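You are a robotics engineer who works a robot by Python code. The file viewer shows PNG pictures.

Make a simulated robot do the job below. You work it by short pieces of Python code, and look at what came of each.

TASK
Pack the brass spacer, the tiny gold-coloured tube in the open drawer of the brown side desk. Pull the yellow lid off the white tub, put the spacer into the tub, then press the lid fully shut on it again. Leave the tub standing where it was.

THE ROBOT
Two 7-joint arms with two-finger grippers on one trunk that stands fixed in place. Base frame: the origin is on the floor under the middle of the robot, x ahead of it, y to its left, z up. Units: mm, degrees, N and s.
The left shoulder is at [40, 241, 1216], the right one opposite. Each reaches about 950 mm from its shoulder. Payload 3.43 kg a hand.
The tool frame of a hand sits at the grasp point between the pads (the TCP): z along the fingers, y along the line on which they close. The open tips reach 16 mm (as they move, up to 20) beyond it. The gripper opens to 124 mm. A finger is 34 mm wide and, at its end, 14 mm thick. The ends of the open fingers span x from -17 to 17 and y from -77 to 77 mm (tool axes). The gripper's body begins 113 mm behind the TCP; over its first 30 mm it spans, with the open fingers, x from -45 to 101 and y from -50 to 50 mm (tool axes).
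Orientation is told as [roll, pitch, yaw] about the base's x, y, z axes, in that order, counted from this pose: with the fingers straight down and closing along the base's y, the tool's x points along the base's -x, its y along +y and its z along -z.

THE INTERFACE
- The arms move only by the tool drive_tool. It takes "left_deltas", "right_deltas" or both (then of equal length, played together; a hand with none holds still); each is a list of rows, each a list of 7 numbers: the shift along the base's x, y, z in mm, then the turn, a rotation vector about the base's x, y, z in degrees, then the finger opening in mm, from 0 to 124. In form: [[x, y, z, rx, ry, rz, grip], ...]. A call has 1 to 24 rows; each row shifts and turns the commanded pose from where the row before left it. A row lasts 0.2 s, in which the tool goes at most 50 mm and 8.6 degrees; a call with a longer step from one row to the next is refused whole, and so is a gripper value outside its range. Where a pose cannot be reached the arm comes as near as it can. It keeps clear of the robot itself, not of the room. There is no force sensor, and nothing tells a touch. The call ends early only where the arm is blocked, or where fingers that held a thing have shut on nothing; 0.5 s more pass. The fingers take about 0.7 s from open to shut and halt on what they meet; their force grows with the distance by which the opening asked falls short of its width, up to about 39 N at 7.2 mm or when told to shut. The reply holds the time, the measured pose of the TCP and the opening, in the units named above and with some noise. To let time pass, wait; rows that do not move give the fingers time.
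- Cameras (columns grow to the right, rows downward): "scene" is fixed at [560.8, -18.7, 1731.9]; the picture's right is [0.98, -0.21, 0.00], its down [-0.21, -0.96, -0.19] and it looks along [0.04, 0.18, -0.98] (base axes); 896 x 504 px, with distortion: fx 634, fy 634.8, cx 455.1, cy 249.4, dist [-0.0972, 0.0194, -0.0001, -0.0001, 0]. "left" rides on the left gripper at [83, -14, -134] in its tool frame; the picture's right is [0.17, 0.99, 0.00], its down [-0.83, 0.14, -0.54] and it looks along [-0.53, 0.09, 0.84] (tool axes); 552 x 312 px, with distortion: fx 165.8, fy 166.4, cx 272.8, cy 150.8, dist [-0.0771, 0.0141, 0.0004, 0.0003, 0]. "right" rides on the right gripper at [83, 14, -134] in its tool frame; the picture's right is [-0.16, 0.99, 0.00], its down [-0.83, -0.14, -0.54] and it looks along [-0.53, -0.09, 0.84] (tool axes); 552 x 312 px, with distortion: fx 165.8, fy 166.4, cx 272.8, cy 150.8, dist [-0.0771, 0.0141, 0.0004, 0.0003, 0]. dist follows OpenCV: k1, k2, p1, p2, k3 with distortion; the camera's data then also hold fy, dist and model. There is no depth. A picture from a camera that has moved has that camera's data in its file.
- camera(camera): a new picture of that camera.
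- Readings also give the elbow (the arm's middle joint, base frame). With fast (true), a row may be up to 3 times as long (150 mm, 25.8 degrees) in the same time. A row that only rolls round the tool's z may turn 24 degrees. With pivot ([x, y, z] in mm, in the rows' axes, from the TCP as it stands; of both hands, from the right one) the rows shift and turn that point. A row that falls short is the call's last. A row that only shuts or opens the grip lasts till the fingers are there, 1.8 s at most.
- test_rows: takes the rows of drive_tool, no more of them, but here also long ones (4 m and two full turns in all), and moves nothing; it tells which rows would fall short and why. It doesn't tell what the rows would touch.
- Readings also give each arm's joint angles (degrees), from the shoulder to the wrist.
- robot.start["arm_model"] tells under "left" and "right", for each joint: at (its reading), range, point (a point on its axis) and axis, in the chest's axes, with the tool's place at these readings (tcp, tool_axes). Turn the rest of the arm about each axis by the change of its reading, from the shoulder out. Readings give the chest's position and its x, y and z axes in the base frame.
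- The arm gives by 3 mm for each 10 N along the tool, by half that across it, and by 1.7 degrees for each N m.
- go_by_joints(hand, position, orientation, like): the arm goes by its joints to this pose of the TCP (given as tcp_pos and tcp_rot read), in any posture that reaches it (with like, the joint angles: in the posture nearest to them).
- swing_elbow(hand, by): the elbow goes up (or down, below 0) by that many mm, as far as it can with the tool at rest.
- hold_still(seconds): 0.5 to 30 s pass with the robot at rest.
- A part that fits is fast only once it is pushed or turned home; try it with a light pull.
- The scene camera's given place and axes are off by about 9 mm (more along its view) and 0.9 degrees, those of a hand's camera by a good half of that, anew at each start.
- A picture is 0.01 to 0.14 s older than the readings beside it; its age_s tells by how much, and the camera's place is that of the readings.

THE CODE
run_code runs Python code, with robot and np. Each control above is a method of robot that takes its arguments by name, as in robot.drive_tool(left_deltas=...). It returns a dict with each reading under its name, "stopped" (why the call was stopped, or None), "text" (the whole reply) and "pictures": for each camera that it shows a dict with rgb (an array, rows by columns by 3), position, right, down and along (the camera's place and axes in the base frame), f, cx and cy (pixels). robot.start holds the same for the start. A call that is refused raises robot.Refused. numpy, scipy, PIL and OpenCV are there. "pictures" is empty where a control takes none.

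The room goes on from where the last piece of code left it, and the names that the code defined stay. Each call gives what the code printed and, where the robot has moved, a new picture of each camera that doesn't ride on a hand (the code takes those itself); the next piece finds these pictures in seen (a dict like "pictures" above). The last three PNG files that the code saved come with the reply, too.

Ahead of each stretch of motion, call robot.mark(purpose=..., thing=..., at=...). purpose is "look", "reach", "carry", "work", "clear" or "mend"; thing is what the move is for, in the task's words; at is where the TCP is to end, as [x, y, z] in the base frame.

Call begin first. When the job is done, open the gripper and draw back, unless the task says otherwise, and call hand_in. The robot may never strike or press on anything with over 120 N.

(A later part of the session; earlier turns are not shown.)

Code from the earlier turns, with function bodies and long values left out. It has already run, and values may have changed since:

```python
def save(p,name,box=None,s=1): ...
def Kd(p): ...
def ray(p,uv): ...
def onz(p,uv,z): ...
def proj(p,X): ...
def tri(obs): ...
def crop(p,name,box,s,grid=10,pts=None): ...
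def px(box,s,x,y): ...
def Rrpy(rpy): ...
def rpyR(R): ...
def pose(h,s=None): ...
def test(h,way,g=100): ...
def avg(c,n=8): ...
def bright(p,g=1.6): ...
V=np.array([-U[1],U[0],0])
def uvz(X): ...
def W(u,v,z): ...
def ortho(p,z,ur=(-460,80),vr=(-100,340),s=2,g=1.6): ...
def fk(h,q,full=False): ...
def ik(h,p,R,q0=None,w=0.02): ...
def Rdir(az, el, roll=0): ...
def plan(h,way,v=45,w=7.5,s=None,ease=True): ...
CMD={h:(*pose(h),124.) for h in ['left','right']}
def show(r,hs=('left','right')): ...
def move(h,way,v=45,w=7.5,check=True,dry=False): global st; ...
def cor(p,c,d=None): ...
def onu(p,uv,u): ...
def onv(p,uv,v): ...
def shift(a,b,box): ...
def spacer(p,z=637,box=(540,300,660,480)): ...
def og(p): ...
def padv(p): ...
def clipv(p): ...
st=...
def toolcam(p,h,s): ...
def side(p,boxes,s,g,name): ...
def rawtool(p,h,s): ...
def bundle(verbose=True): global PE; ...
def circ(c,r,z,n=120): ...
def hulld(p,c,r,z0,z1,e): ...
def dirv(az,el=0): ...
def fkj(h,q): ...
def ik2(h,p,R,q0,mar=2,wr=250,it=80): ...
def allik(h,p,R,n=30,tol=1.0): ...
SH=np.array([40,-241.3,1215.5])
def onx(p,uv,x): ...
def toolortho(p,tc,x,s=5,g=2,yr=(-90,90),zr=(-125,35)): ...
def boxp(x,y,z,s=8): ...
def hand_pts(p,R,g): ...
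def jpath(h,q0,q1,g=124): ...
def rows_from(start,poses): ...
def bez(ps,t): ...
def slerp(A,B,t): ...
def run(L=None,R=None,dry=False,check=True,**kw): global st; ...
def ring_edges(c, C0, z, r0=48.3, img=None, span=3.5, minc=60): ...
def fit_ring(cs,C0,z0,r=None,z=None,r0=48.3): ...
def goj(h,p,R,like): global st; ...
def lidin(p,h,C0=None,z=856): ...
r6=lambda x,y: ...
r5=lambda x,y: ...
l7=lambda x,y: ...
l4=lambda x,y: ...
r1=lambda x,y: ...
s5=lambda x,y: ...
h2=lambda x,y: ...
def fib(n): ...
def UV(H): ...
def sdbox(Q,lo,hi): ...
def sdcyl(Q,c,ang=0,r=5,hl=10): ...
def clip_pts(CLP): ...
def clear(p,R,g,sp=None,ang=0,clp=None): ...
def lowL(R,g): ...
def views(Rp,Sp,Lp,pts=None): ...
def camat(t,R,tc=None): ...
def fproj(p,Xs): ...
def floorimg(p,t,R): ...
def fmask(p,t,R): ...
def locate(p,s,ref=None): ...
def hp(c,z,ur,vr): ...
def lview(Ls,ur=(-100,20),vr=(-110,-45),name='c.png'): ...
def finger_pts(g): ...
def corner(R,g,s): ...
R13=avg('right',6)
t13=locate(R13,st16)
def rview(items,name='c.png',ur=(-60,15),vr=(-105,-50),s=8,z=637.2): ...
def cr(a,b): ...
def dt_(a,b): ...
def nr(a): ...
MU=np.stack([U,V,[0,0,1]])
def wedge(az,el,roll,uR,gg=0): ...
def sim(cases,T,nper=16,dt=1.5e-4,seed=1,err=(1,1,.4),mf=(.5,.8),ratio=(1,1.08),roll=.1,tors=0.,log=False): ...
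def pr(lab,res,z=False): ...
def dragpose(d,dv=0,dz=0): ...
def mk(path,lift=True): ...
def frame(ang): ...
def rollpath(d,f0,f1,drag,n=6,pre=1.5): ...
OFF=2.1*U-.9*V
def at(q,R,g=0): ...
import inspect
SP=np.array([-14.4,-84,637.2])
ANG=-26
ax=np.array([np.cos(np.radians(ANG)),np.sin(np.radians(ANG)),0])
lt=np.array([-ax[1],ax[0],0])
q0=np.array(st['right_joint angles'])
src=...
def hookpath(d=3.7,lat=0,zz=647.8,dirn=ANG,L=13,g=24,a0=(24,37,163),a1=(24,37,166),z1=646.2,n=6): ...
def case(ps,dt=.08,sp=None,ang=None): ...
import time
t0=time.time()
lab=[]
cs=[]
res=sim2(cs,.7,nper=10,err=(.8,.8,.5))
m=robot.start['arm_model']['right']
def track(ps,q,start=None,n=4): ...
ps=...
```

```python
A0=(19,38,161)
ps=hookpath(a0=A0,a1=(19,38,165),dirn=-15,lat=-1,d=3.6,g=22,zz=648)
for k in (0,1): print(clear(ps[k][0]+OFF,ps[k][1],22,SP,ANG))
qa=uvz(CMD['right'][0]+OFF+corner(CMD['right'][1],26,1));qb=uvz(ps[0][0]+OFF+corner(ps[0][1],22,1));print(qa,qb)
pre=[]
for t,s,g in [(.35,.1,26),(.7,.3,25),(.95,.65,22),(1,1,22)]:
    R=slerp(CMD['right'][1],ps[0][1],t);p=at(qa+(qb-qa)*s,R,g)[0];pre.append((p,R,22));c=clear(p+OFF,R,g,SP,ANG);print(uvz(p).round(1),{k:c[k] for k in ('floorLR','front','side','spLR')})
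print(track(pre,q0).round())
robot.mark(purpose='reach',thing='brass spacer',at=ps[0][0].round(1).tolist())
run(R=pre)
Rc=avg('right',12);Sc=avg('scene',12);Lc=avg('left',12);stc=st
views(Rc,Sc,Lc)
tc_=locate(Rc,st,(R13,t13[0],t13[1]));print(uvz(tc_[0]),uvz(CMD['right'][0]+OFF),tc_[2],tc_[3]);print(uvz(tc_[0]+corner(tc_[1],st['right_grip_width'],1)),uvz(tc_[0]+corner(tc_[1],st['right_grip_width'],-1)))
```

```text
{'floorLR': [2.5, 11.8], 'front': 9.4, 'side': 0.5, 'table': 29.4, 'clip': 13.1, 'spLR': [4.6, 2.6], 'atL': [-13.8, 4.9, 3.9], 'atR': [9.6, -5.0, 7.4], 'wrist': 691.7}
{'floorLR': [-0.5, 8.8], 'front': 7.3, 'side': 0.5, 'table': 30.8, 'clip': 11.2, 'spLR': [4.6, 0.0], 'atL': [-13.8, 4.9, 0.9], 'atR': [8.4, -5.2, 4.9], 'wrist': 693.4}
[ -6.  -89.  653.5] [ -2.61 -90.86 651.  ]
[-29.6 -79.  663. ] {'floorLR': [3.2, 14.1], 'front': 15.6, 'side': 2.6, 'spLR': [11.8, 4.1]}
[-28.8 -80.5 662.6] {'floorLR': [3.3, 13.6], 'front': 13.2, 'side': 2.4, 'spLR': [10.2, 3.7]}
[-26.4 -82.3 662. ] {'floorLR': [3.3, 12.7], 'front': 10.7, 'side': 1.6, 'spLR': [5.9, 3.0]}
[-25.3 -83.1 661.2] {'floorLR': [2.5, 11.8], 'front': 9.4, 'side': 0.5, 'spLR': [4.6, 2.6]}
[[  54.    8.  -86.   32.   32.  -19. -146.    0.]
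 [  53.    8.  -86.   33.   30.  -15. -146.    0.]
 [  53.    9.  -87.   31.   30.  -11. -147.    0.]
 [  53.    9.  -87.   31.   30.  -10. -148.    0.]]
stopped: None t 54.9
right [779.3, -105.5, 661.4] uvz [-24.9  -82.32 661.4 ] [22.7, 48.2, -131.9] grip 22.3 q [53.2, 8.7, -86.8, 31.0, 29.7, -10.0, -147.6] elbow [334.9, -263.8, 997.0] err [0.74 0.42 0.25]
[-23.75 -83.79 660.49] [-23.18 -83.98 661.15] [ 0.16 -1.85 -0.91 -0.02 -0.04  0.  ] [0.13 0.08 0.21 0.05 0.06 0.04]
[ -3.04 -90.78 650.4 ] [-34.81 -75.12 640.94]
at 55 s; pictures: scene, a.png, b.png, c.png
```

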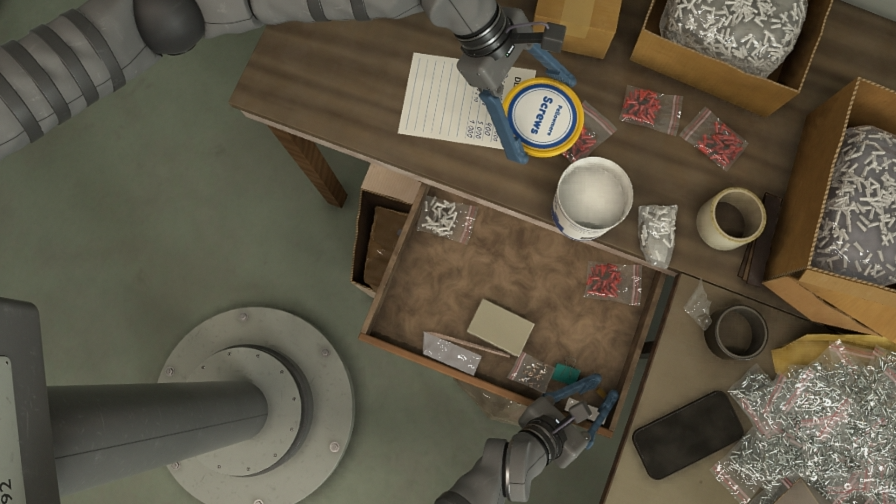

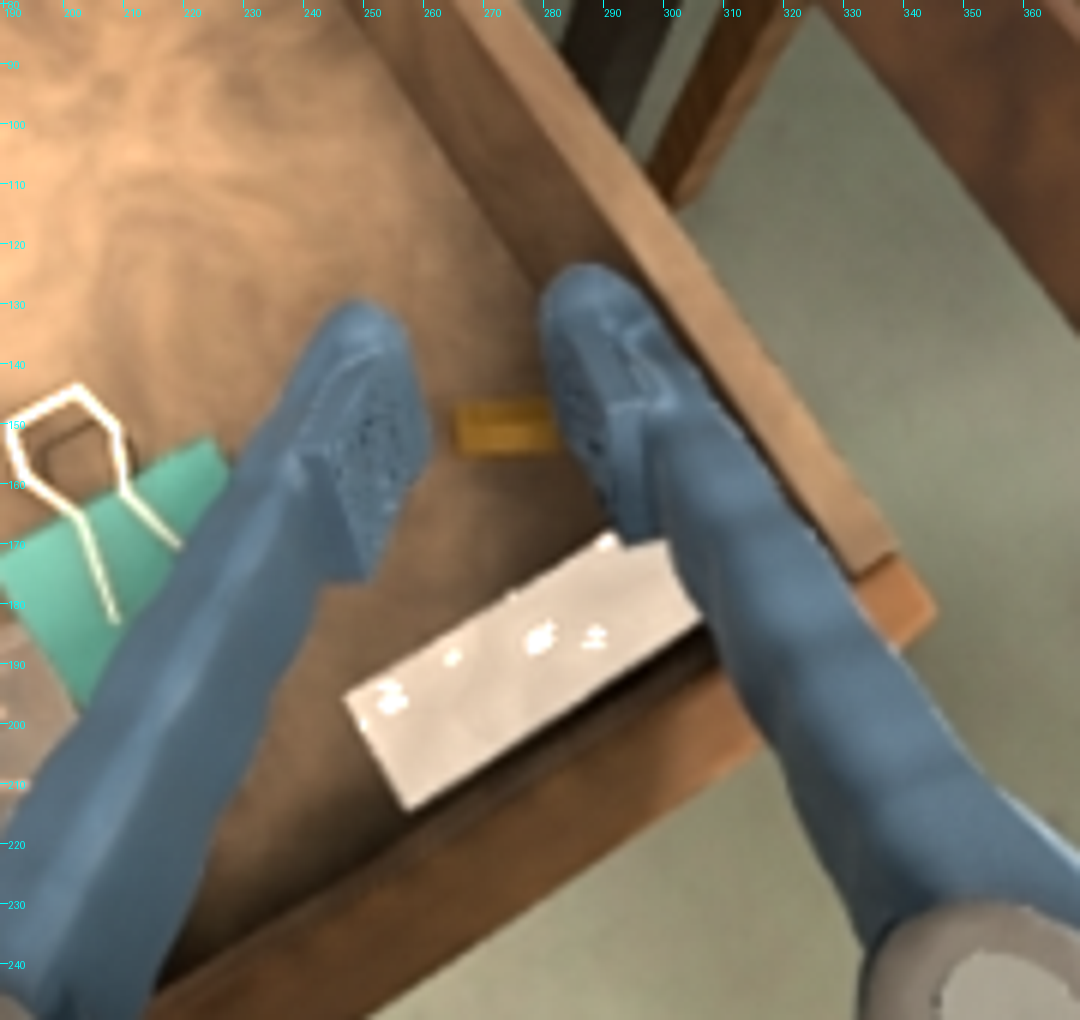

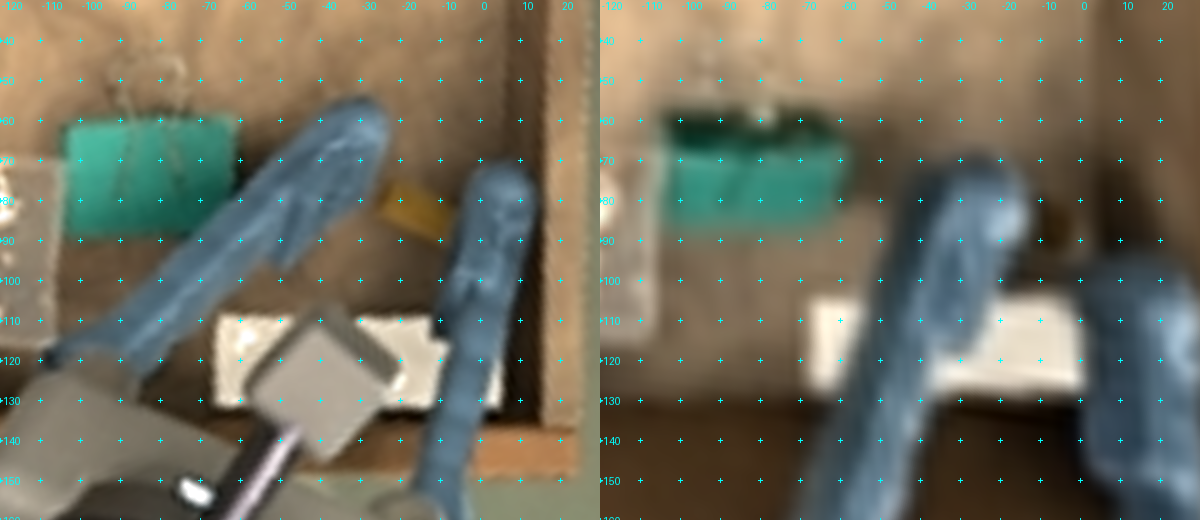

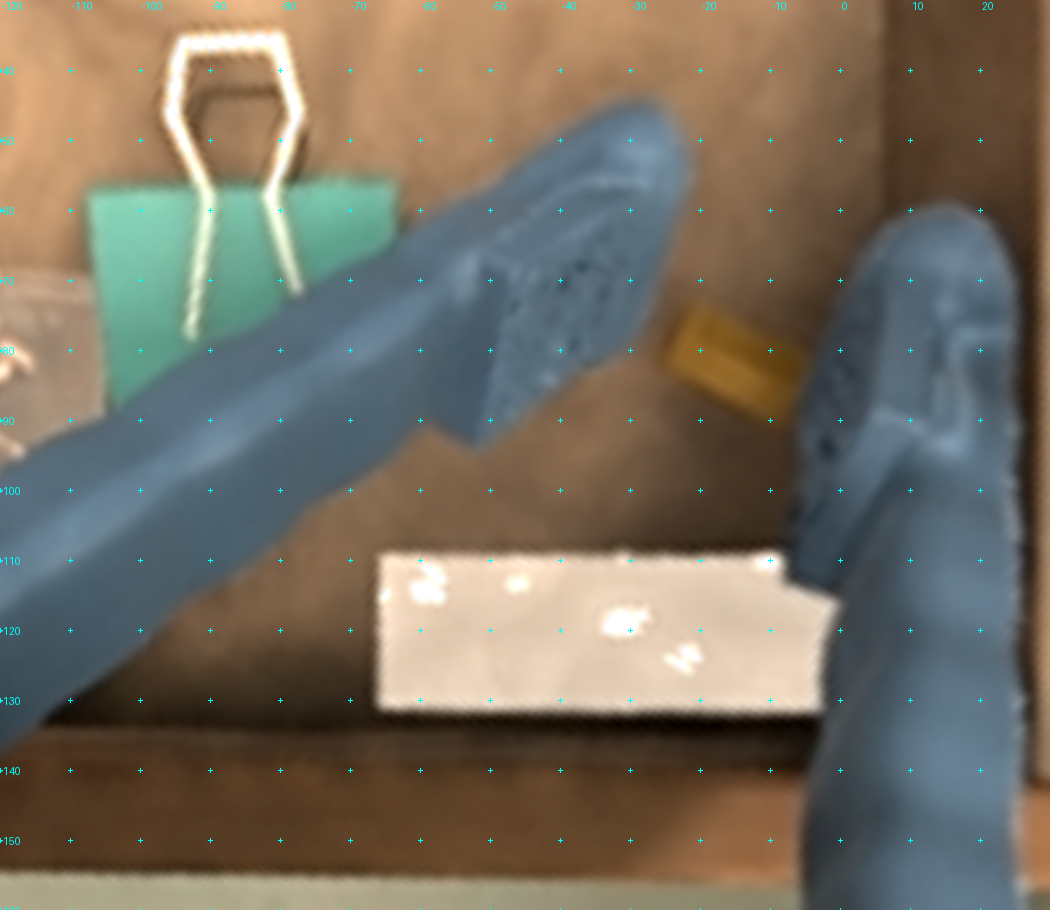

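```python
ps=[]
for (u,v,z),a in [((-2.0,-91,648.6),(19,38,161.5)),((-2.1,-91,647.3),(19,38,162.3)),((-4,-90.6,646.8),(19,38,163.7)),((-7,-90,646.4),(19.3,38.3,165)),((-10.5,-89.2,645.8),(19.6,38.6,166.5)),((-13.5,-88.5,645.2),(20,39,168.3)),((-15,-88.2,644.6),(20.5,39,170))]:
    R=Rdir(*a);ps.append(at((u,v,z),R,22));c=clear(ps[-1][0]+OFF,R,22,SP,ANG);print({k:c[k] for k in ('floorLR','front','side','clip','wrist')})
pr(['x'],sim2([case([CMD['right']]+ps)],.8,nper=16,err=(.7,.7,.6)))
print(track(ps,np.array(st['right_joint angles'])).round())
robot.mark(purpose='work',thing='brass spacer',at=ps[-1][0].round(1).tolist())
run(R=ps)
Rd=avg('right',12);Sd=avg('scene',12);Ld=avg('left',12);std=st
views(Rd,Sd,Ld)
td=locate(Rd,st,(R13,t13[0],t13[1]));print(uvz(td[0]),uvz(CMD['right'][0]+OFF),td[2],td[3]);print(uvz(td[0]+corner(td[1],st['right_grip_width'],1)),uvz(td[0]+corner(td[1],st['right_grip_width'],-1)))
rview([(Rc,tc_),(Rd,td)],ur=(-55,15),vr=(-110,-50),s=10,z=636)
```

```text
{'floorLR': [0.3, 9.4], 'front': 7.4, 'side': -0.3, 'clip': 12.2, 'wrist': 693.4}
{'floorLR': [-0.6, 8.1], 'front': 6.3, 'side': -0.4, 'clip': 11.4, 'wrist': 694.1}
{'floorLR': [-0.4, 7.6], 'front': 5.8, 'side': 1.1, 'clip': 10.1, 'wrist': 693.4}
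{'floorLR': [-0.1, 7.2], 'front': 5.7, 'side': 3.7, 'clip': 8.0, 'wrist': 692.3}
{'floorLR': [0.0, 6.6], 'front': 5.6, 'side': 6.8, 'clip': 5.5, 'wrist': 691.1}
{'floorLR': [0.3, 6.0], 'front': 5.4, 'side': 9.3, 'clip': 3.5, 'wrist': 690.3}
{'floorLR': [0.6, 5.4], 'front': 4.6, 'side': 10.4, 'clip': 2.6, 'wrist': 690.1}
x (-25,-79,-28) (-25,-80,-27) (-25,-80,-27) (-25,-80,-27) (-25,-80,-27) (-25,-80,-27) (-25,-81,-27) (-25,-80,-27) (-25,-81,-27) (-25,-80,-27) (-25,-80,-27) (-25,-80,-27) (-25,-80,-27) (-25,-81,-27) (-25,-81,-27) (-25,-80,-27)
[[  54.    8.  -89.   29.   32.   -8. -148.    0.]
 [  54.    7.  -89.   28.   32.   -8. -148.    0.]
 [  53.    8.  -87.   29.   32.   -9. -147.    0.]
 [  53.    8.  -87.   30.   32.   -9. -147.    0.]
 [  53.    8.  -87.   31.   33.  -10. -146.    0.]
 [  53.    9.  -87.   32.   35.  -11. -145.    0.]
 [  53.    9.  -87.   32.   36.  -10. -145.    0.]]
stopped: None t 57.0
right [772.9, -95.7, 656.5] uvz [-35.6  -77.59 656.5 ] [12.3, 49.9, -143.9] grip 22.3 q [53.4, 8.2, -88.4, 30.9, 36.7, -9.9, -145.1] elbow [335.5, -262.4, 998.2] err [ 1.41  1.61 -0.83]
[-34.21 -79.64 655.4 ] [-33.81 -80.6  657.33] [ 0.05 -2.48 -1.1  -0.01 -0.02  0.07] [0.12 0.08 0.2  0.05 0.05 0.04]
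[-15.25 -87.36 642.73] [-46.6  -69.03 637.69]
at 58 s; pictures: scene, a.png, b.png, c.png
```

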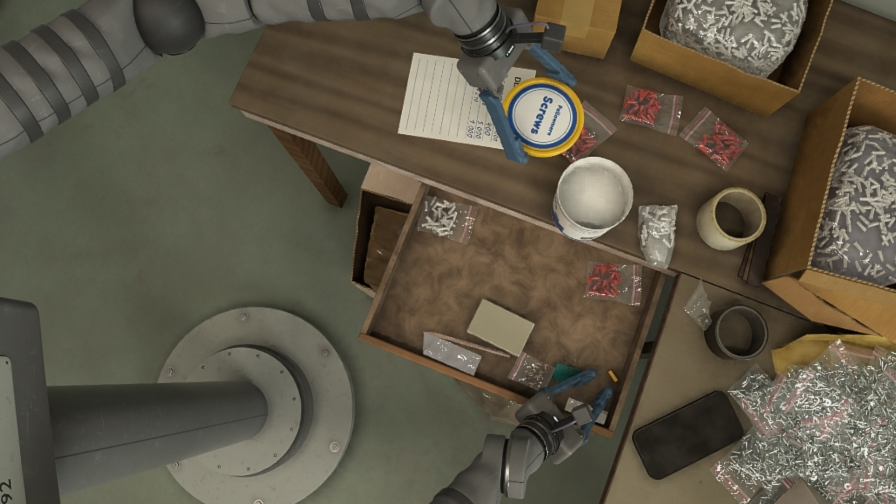

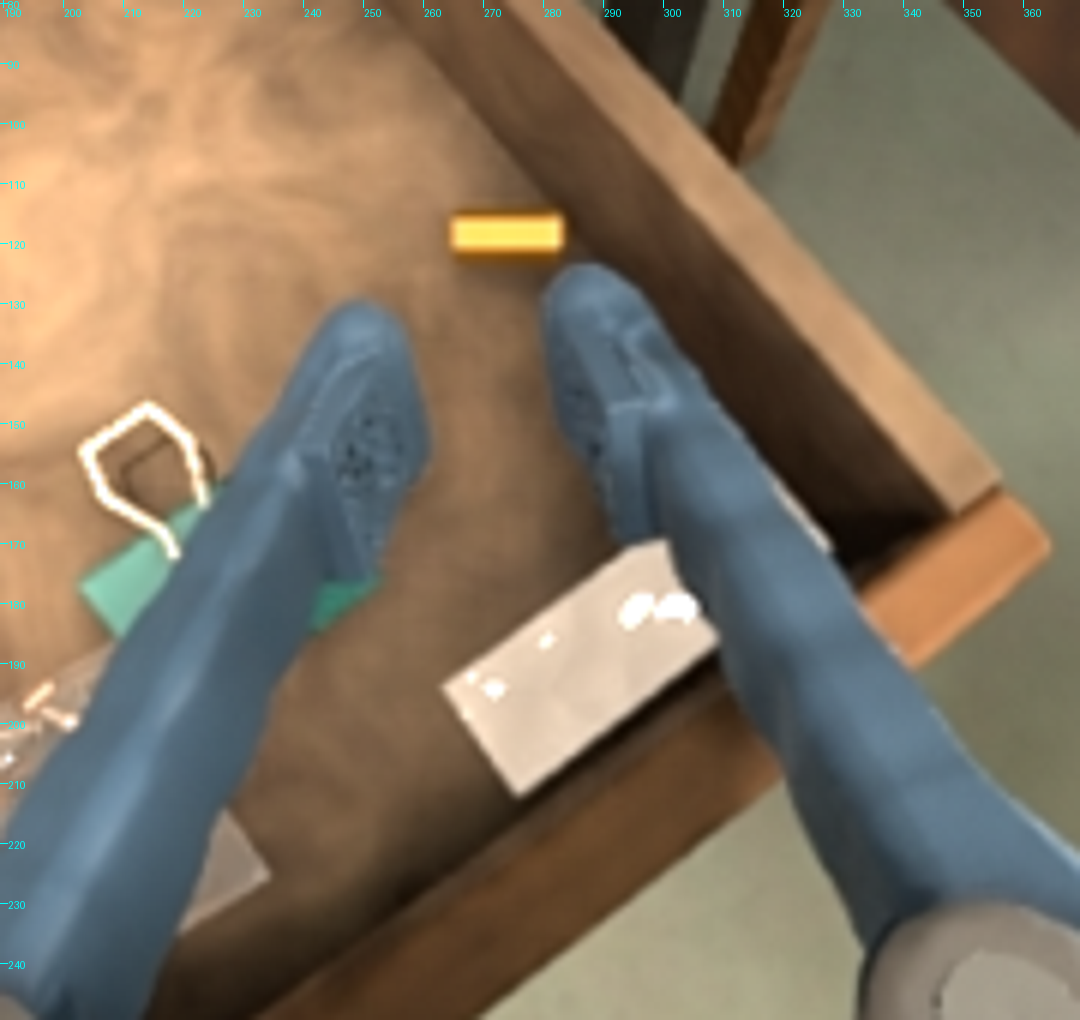

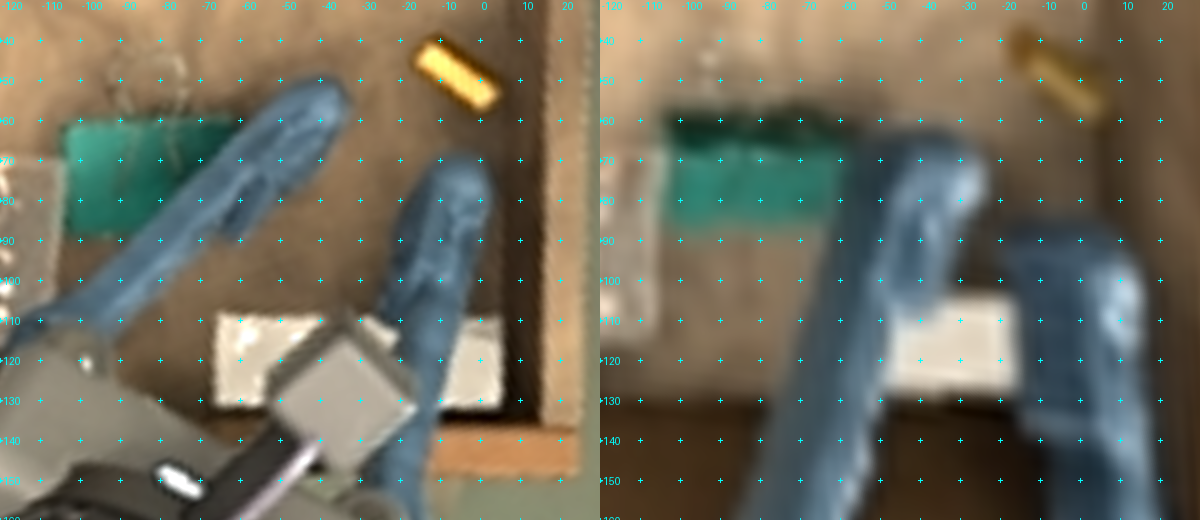

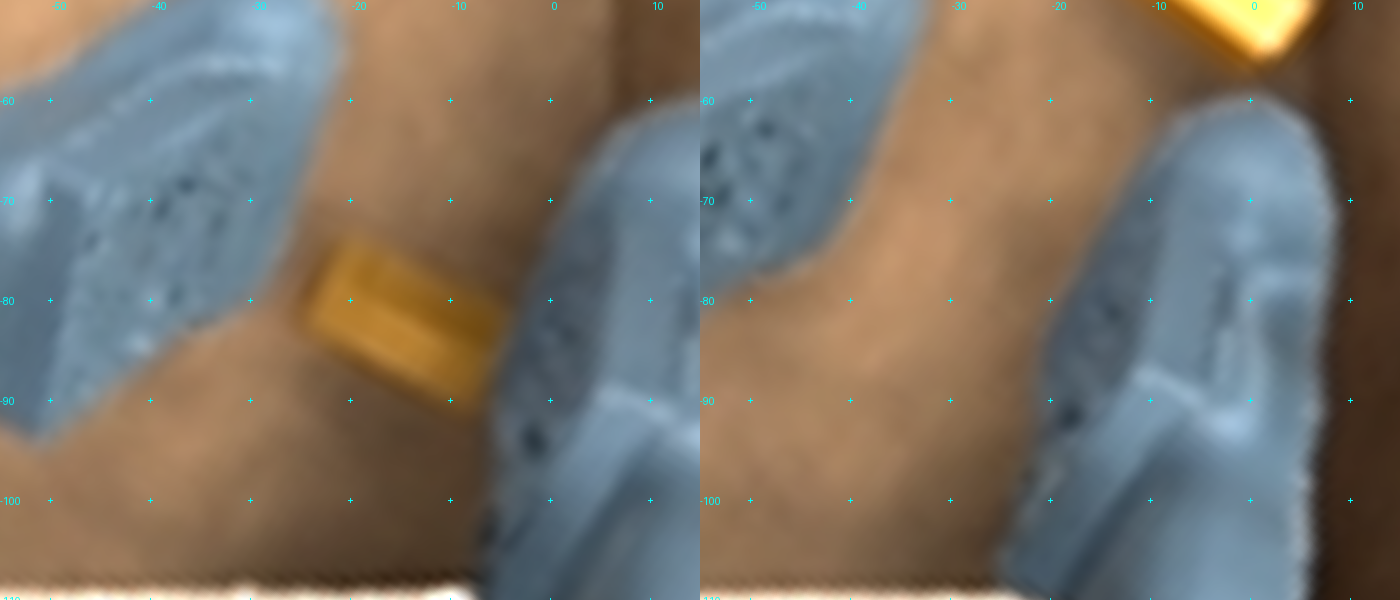

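```python
import linecache
print(spacer(Sd))
pics={k:v for k,v in globals().items() if isinstance(v,dict) and 'rgb' in v and getattr(v['rgb'],'shape',(0,))[0]==504}
for k,v in pics.items():
    try: print(k,spacer(v),padv(v))
    except Exception as e: print(k,e)
ks=[k for k in linecache.cache if not k.startswith('/')]
print(ks)
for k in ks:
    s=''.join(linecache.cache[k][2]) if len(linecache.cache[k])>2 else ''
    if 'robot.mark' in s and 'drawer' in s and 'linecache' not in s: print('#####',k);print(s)
```

```text
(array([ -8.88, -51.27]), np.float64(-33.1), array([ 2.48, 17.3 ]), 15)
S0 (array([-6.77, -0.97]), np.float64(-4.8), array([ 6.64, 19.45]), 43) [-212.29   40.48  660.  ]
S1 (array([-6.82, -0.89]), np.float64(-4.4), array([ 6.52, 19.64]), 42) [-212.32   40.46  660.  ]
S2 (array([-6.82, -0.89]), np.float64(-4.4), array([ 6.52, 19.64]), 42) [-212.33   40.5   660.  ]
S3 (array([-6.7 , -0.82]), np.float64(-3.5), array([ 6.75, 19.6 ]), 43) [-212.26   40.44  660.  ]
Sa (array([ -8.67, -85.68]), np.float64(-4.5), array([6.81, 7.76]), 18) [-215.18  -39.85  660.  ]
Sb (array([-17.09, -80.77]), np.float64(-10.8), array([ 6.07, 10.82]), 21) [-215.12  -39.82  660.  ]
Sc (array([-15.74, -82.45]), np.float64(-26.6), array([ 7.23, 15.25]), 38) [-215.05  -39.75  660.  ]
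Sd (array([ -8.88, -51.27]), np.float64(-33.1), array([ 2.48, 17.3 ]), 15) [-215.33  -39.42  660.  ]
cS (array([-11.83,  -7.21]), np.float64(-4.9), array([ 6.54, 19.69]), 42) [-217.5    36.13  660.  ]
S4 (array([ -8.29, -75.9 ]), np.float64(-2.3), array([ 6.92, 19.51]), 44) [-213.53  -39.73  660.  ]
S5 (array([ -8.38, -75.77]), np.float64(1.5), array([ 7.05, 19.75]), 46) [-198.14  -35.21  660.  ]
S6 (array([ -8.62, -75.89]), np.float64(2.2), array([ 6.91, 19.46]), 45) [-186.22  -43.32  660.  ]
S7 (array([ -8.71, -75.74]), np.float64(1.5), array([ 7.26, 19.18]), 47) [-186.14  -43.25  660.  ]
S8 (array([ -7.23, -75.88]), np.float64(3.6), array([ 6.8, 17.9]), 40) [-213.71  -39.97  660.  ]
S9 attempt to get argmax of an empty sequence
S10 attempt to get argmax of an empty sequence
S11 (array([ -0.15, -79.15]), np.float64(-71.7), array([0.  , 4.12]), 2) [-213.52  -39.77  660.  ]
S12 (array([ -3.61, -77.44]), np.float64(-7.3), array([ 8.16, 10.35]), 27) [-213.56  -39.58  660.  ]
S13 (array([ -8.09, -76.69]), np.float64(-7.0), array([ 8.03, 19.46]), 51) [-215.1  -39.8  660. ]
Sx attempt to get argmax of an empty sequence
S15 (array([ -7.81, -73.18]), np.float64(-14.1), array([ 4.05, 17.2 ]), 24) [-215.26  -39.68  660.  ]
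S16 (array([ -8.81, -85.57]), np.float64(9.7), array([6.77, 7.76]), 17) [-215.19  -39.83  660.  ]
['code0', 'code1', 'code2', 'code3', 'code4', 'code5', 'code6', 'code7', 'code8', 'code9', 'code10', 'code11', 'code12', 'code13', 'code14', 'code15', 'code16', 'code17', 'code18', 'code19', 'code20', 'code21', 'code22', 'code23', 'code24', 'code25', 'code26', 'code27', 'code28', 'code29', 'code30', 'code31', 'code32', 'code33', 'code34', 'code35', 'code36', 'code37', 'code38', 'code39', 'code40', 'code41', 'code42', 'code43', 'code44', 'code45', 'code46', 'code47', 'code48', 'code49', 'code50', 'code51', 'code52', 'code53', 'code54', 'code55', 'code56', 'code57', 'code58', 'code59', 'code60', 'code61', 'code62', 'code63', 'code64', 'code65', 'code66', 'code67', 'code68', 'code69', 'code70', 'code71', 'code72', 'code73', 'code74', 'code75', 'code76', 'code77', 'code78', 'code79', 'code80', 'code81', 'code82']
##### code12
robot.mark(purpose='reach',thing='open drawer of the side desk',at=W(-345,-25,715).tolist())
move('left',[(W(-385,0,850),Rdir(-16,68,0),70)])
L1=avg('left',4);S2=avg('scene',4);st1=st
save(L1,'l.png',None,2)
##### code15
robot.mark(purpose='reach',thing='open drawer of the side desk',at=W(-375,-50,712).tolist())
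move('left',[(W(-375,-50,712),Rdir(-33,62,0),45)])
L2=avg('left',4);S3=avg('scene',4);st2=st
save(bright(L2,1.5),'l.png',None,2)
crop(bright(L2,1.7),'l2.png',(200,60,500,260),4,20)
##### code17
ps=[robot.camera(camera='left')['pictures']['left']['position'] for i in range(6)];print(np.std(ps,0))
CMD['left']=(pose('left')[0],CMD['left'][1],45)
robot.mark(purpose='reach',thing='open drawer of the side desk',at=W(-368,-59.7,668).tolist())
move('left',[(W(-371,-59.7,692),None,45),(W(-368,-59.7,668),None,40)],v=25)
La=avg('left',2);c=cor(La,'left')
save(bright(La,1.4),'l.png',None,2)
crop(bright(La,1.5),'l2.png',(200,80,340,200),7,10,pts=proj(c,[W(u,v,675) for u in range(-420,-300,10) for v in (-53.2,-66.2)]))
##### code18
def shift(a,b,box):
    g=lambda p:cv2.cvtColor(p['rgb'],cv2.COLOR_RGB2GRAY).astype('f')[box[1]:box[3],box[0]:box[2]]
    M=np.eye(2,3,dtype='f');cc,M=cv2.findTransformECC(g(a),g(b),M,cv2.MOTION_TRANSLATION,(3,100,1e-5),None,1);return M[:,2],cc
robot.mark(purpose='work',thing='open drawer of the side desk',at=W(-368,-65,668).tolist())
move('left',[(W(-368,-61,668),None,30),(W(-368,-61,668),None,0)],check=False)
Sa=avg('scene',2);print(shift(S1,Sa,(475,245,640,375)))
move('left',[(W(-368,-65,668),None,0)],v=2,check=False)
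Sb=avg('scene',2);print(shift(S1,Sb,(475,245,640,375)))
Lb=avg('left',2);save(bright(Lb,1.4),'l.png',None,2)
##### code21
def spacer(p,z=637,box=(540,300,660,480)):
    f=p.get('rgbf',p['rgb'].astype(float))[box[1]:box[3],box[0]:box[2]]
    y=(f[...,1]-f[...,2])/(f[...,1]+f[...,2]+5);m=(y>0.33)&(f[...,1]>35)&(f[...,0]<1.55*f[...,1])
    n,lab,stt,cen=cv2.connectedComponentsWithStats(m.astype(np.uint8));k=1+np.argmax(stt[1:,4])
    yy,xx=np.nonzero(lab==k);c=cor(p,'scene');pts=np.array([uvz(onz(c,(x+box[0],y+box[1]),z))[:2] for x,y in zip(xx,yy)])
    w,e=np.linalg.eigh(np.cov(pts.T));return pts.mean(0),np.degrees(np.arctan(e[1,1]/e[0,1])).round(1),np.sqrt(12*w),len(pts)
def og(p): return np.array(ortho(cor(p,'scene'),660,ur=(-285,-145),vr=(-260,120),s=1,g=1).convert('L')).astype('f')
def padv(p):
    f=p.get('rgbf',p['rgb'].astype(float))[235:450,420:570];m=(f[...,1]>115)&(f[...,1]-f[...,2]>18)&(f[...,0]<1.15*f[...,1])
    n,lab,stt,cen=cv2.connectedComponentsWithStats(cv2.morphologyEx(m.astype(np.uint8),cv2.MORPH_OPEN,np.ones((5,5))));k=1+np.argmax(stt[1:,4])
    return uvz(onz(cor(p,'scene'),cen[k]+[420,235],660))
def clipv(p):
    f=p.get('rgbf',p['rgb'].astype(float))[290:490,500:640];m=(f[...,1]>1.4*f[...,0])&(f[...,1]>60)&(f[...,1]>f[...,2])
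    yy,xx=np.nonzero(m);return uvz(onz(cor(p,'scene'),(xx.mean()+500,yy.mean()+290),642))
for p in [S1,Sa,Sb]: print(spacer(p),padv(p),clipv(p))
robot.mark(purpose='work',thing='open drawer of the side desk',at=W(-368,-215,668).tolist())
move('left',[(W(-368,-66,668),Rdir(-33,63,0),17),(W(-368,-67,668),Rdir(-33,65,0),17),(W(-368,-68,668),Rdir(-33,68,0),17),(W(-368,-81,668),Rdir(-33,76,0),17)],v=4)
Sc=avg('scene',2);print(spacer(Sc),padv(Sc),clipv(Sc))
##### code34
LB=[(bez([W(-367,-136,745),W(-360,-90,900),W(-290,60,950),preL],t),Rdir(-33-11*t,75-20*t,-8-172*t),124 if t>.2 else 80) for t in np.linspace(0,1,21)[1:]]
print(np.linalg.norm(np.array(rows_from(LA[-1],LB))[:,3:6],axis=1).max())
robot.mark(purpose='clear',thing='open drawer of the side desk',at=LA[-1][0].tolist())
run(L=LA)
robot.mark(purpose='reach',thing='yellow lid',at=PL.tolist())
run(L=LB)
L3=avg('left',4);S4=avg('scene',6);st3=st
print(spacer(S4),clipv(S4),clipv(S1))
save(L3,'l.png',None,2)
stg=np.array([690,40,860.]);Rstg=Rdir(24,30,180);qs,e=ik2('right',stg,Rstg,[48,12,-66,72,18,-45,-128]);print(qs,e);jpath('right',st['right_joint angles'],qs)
at 58 s; pictures: none, as the robot has not moved
```

```python
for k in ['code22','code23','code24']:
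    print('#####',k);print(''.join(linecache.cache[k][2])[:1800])
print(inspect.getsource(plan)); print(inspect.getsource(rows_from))
crop(Rd,'a.png',(250,100,300,135),16,5)
rview([(Rd,td)],ur=(-40,20),vr=(-80,-20),s=12,z=636)
ortho(cor(Sd,'scene'),660,ur=(-460,80),vr=(-220,200),s=2.4,g=1.6).save('b.png')
```

```text
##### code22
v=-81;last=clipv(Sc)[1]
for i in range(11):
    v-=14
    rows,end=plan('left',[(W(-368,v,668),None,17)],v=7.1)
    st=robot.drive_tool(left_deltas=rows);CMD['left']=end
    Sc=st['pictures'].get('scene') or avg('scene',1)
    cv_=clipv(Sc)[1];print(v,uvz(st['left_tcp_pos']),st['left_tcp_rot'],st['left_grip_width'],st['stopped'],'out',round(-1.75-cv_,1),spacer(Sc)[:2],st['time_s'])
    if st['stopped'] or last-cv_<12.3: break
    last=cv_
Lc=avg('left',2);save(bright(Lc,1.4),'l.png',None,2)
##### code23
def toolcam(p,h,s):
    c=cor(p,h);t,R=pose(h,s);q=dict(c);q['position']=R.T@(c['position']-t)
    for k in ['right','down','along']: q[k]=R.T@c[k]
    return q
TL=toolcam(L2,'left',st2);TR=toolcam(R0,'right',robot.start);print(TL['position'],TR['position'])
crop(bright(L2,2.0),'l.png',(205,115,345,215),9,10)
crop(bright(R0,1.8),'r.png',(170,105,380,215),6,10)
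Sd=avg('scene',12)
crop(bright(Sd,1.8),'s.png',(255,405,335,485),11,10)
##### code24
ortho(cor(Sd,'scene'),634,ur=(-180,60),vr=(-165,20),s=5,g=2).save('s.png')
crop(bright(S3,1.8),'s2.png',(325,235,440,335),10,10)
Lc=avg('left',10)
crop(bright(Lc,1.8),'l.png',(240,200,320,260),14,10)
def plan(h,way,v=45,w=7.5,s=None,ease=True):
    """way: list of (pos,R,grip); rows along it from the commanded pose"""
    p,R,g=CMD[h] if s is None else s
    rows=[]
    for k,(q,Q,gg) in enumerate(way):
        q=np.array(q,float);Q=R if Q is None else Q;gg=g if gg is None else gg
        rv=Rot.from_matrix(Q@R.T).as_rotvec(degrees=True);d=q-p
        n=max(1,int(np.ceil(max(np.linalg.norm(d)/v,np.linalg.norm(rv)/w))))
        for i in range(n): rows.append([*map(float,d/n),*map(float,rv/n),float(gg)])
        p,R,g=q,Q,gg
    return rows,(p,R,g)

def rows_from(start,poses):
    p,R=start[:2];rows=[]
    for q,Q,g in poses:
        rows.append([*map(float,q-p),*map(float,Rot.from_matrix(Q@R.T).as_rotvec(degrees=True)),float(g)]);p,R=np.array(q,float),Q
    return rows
at 58 s; pictures: a.png, c.png, b.png
```

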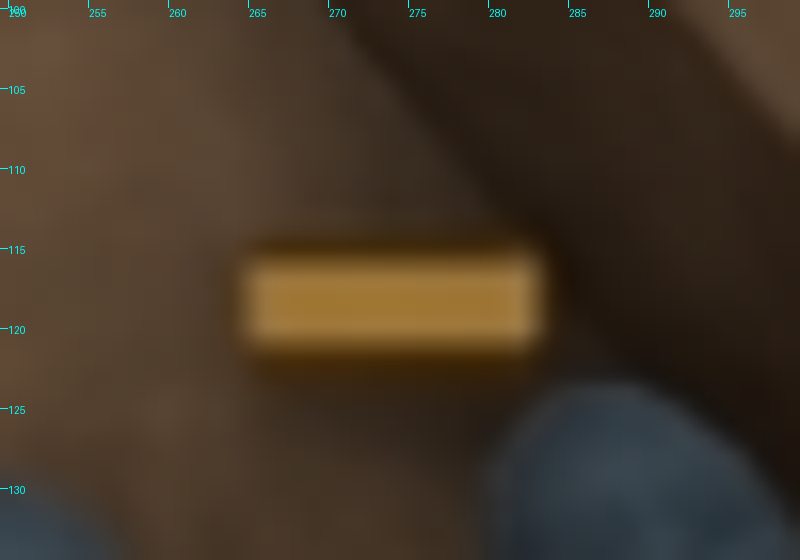

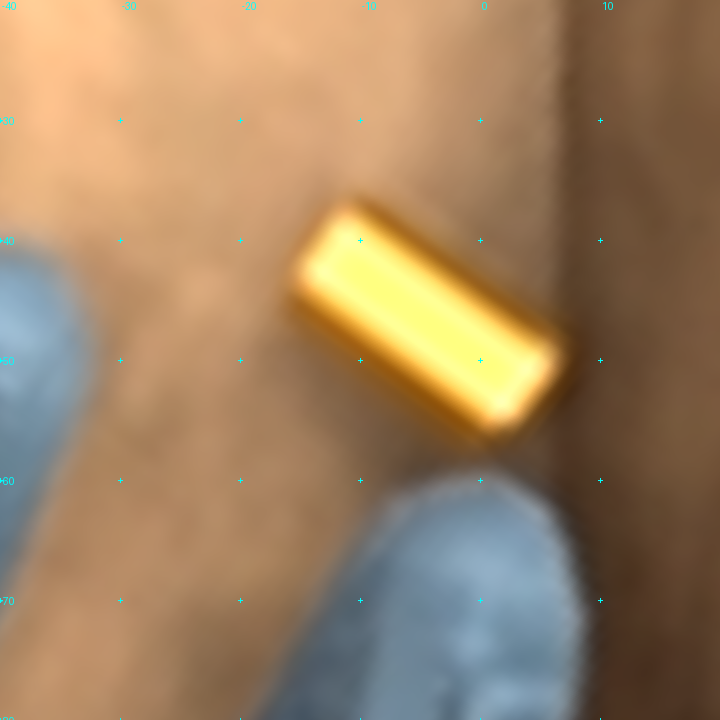

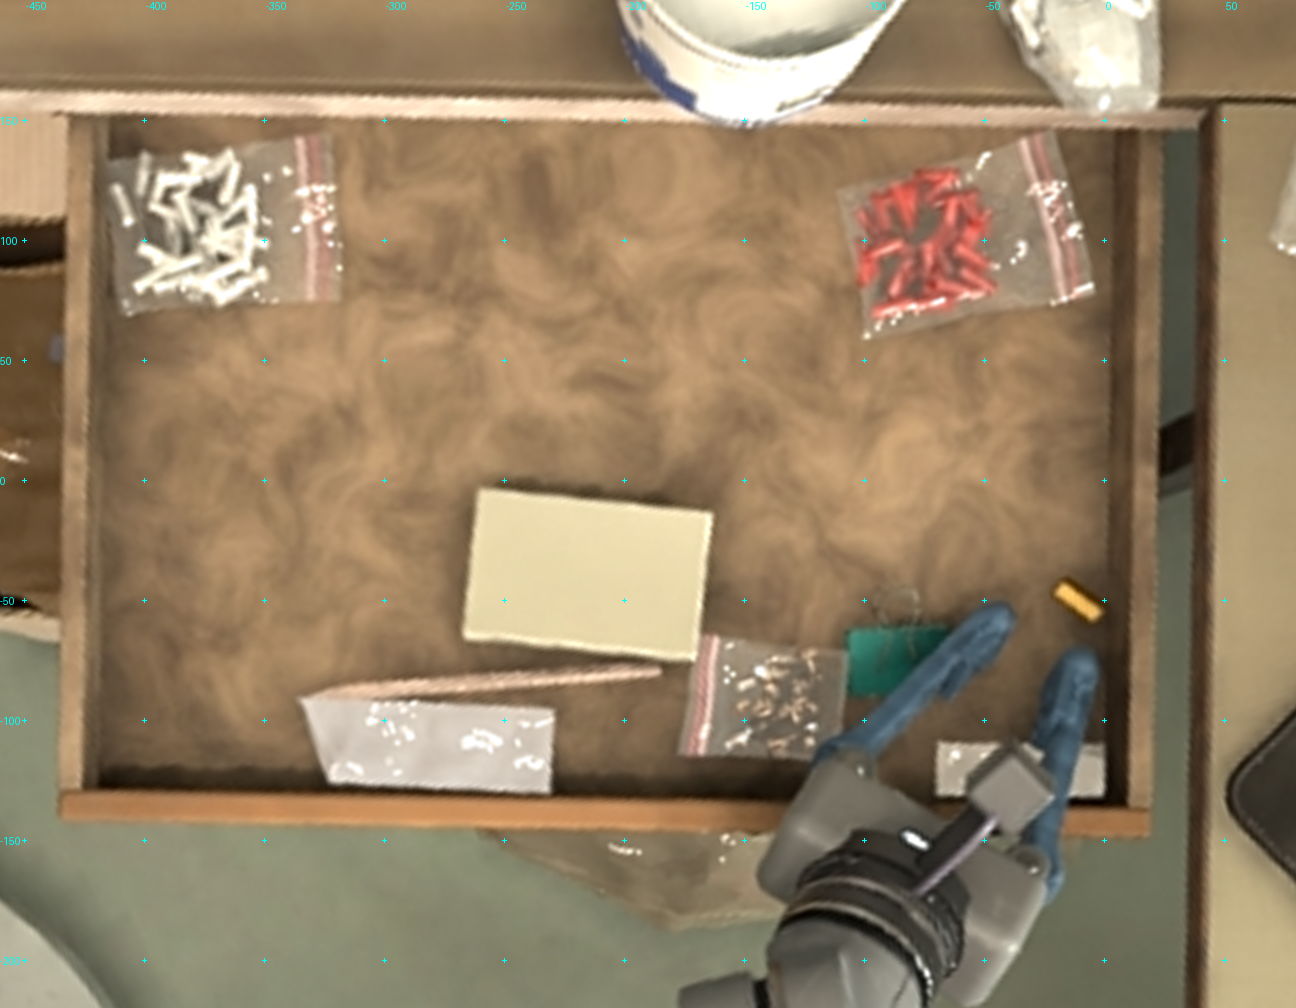

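```python
def roll1d(rows,ar,tau=.08,s0=0,k=.54,c=0,dt=.002):
    v1=v2=0;s=s0;w=0;am=0
    for i in range(int((len(rows)*.2+3)/dt)):
        j=int(i*dt/.2);vc=rows[j]/.2 if j<len(rows) else 0
        v1+=(vc-v1)*dt/tau;a=(v1-v2)/tau;v2+=a*dt;am=max(am,abs(a))
        w+=(k*a-c*w)*dt;w=np.sign(w)*max(0,abs(w)-ar*dt);s+=w*dt
        if s<0:s=w=0
    return round(s)
for rows in ([40,30,20,10],[50,25,15,10],[35,25,18,12,7,3],[30,22,15,9,4],[-4,-9,-15,-22,-30],[-10,-20,-30,-40],[-50,-50],[-40,-40]):
    print(rows,[[roll1d(rows,ar,tau) for ar in (30,65,131,260,400,650)] for tau in (.04,.08,.12)])
p0,R0_,g0=CMD['right']
for u,el,az,ro in [(-90,62,-33,180),(-120,70,-33,180),(-150,80,-33,180),(-90,50,-33,180)]:
    Rg=Rdir(az,el,ro);pg=W(u,-142,668)-OFF
    ps=[(p0+[0,0,14],R0_,22)]+[(bez([p0+[0,0,14],p0+[0,0,70],pg+[0,0,70],pg+[0,0,30]],t),slerp(R0_,Rg,t),40) for t in np.linspace(0,1,9)[1:]]+[(pg,Rg,40),(pg+V*100,Rg,40)]
    print(u,el,np.linalg.norm(ps[-1][0]-245*Rg[:,2]-SH).round());print(track(ps,np.array(st['right_joint angles']))[[4,-2,-1]].round())
    print(robot.test_rows(right_deltas=rows_from(CMD['right'],ps))['text'])
    print(clear(ps[-1][0]+OFF,Rg,13)['table'])
```

```text
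[40, 30, 20, 10] [[34, 26, 20, 12, 6, 2], [32, 21, 16, 5, 1, 0], [28, 17, 11, 1, 0, 0]]
[50, 25, 15, 10] [[34, 29, 24, 16, 11, 4], [32, 25, 19, 9, 3, 0], [29, 21, 14, 3, 0, 0]]
[35, 25, 18, 12, 7, 3] [[32, 26, 17, 9, 4, 1], [28, 22, 12, 3, 0, 0], [25, 18, 7, 0, 0, 0]]
[30, 22, 15, 9, 4] [[24, 19, 13, 6, 2, 0], [21, 16, 8, 1, 0, 0], [19, 13, 4, 0, 0, 0]]
[-4, -9, -15, -22, -30] [[101, 43, 18, 6, 2, 0], [80, 31, 10, 1, 0, 0], [59, 19, 3, 0, 0, 0]]
[-10, -20, -30, -40] [[178, 80, 35, 14, 6, 1], [147, 60, 22, 5, 0, 0], [113, 41, 11, 0, 0, 0]]
[-50, -50] [[259, 130, 59, 25, 13, 4], [234, 109, 44, 13, 3, 0], [184, 76, 25, 2, 0, 0]]
[-40, -40] [[181, 81, 36, 14, 7, 2], [160, 67, 25, 6, 1, 0], [120, 44, 12, 0, 0, 0]]
-90 62 744.0
[[  47.   13.  -63.   62.   31.  -66. -105.    0.]
 [  47.    1.  -54.   44.   33.  -82.  -81.    0.]
 [  59.  -16.  -66.   10.   38.  -60.  -88.  126.]]
right hand would fall short: row 11 (row 11: the arm is stretched; short by 57.0 mm and 0.0 degrees; no clear posture reaches the last pose from here)
96.2
-120 70 738.0
[[  49.   14.  -65.   63.   38.  -69. -105.    0.]
 [  48.    3.  -57.   47.   46.  -87.  -81.    0.]
 [  63.  -21.  -65.   10.   49.  -56.  -99.   29.]]
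right hand would fall short: row 11 (row 11: the arm is stretched; short by 50.0 mm and 0.0 degrees; no clear posture reaches the last pose from here)
99.4
-150 80 739.0
[[  51.   14.  -69.   63.   47.  -71. -104.    0.]
 [  51.    4.  -61.   47.   62.  -90.  -81.    0.]
 [  60.  -15.  -66.   13.   62.  -71.  -95.   29.]]
right hand would fall short: row 11 (row 11: the arm is stretched; short by 51.0 mm and 0.0 degrees; no clear posture reaches the last pose from here)
98.2
-90 50 737.0
[[  42.   12.  -59.   64.   18.  -64. -104.    0.]
 [  40.   -1.  -50.   48.   12.  -80.  -76.    0.]
 [  62.  -21.  -32.   10.  -18.  -48.  -76.   29.]]
right hand would fall short: row 11 (row 11: the arm is stretched; short by 49.0 mm and 0.0 degrees; no clear posture reaches the last pose from here)
98.2
at 58 s; pictures: scene
```

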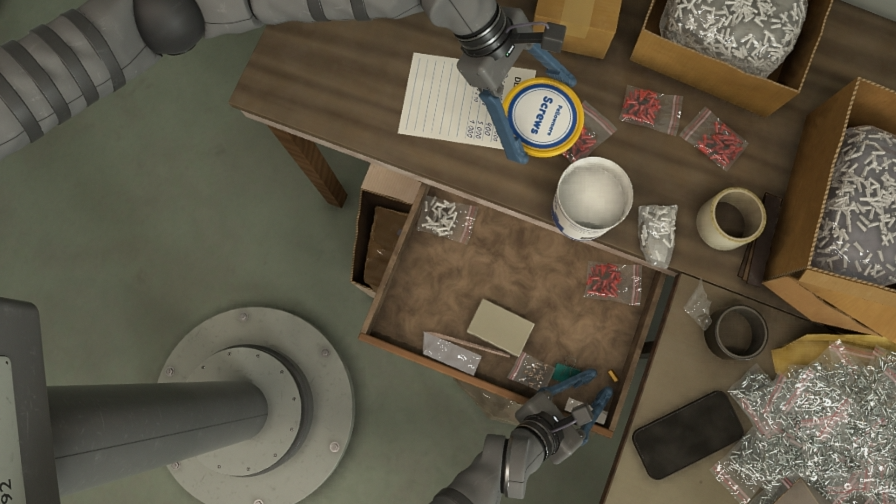

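```python
SP=np.array([-5,-47,637.2]);ANG=-36
for u,el,az,ro in [(-205,70,-33,180),(-205,64,-33,180),(-205,76,-33,180)]:
    Rg=Rdir(az,el,ro);pg=W(u,-141.5,670)-OFF
    pts=[p0,p0+[0,0,95],pg+[0,0,90],pg+[0,0,38]]
    ts=[.07,.17,.29,.42,.55,.68,.8,.91,1];rs=[0,.08,.23,.39,.55,.71,.86,.97,1]
    ps=[(bez(pts,t),slerp(R0_,Rg,r),22 if t<.2 else 36) for t,r in zip(ts,rs)]+[(pg,Rg,36),(pg+V*45,Rg,36),(pg+V*80,Rg,36),(pg+V*90,Rg,36)]
    print(u,el,np.linalg.norm(ps[-1][0]-245*Rg[:,2]-SH).round());print(track(ps,np.array(st['right_joint angles']))[[4,-4,-3,-2,-1]].round())
    print(robot.test_rows(right_deltas=rows_from(CMD['right'],ps))['text'])
    print([ (c['floorLR'][0],c['front'],c['clip']) for c in (clear(p+OFF,R,g) for p,R,g in ps[:10])])
    print(np.linalg.norm(np.array(rows_from(CMD['right'],ps))[:,:3],axis=1).round(),np.linalg.norm(np.array(rows_from(CMD['right'],ps))[:,3:6],axis=1).round(1))
ortho(cor(Sd,'scene'),675,ur=(-300,-100),vr=(-180,-80),s=5,g=1.6).save('b.png')
ortho(cor(Rd,'right'),675,ur=(-200,30),vr=(-180,-80),s=5,g=1.6).save('c.png')
```

```text
-205 70 692.0
[[  44.   14.  -61.   76.   38.  -84.  -95.    0.]
 [  38.    3.  -54.   65.   43. -102.  -69.    0.]
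 [  43.   -4.  -55.   52.   41.  -95.  -71.    0.]
 [  49.  -12.  -57.   36.   40.  -87.  -75.    0.]
 [  51.  -15.  -57.   30.   39.  -84.  -77.    0.]]
every row is in reach
[(19.2, 17.7, 12.3), (41.9, 30.5, 29.0), (61.8, 31.6, 46.6), (76.9, 36.5, 66.1), (84.2, 40.8, 85.6), (83.8, 40.0, 100.8), (77.1, 35.2, 109.1), (65.8, 27.3, 110.3), (53.2, 18.3, 105.5), (15.2, 11.3, 89.3)]
[19. 25. 31. 35. 36. 33. 26. 19. 13. 38. 45. 35. 10.] [ 0.   5.5 10.3 11.  11.  11.  10.3  7.6  2.1  0.   0.   0.   0. ]
-205 64 687.0
[[  41.   13.  -59.   77.   32.  -83.  -95.    0.]
 [  34.    1.  -52.   67.   33. -102.  -69.    0.]
 [  40.   -6.  -53.   54.   31.  -96.  -70.    0.]
 [  45.  -12.  -55.   39.   30.  -88.  -72.    0.]
 [  47.  -15.  -55.   34.   29.  -85.  -73.    0.]]
every row is in reach
[(19.2, 17.7, 12.3), (41.9, 30.5, 28.9), (61.6, 31.9, 46.4), (76.7, 36.9, 65.7), (83.8, 41.2, 84.8), (83.4, 40.2, 101.2), (76.7, 35.1, 109.5), (65.4, 27.0, 110.7), (52.8, 18.0, 105.7), (14.8, 11.3, 88.9)]
[19. 25. 31. 35. 36. 33. 26. 19. 13. 38. 45. 35. 10.] [ 0.   5.3  9.9 10.6 10.6 10.6  9.9  7.3  2.   0.   0.   0.   0. ]
-205 76 699.0
[[  46.   14.  -63.   74.   44.  -84.  -95.    0.]
 [  42.    4.  -56.   62.   53. -101.  -70.    0.]
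 [  47.   -4.  -57.   48.   51.  -94.  -74.    0.]
 [  52.  -12.  -58.   31.   50.  -85.  -80.    0.]
 [  55.  -16.  -59.   21.   49.  -80.  -83.    0.]]
every row is in reach
[(19.2, 17.7, 12.3), (42.0, 30.5, 29.0), (62.0, 31.3, 46.9), (77.3, 36.1, 66.6), (84.6, 40.6, 86.3), (84.3, 40.0, 100.4), (77.7, 35.5, 108.8), (66.4, 27.8, 110.2), (53.8, 18.7, 105.6), (15.8, 11.3, 89.8)]
[19. 25. 31. 35. 36. 33. 26. 19. 13. 38. 45. 35. 10.] [ 0.   5.7 10.8 11.5 11.5 11.5 10.8  7.9  2.2  0.   0.   0.   0. ]
at 58 s; pictures: scene, b.png, c.png
```

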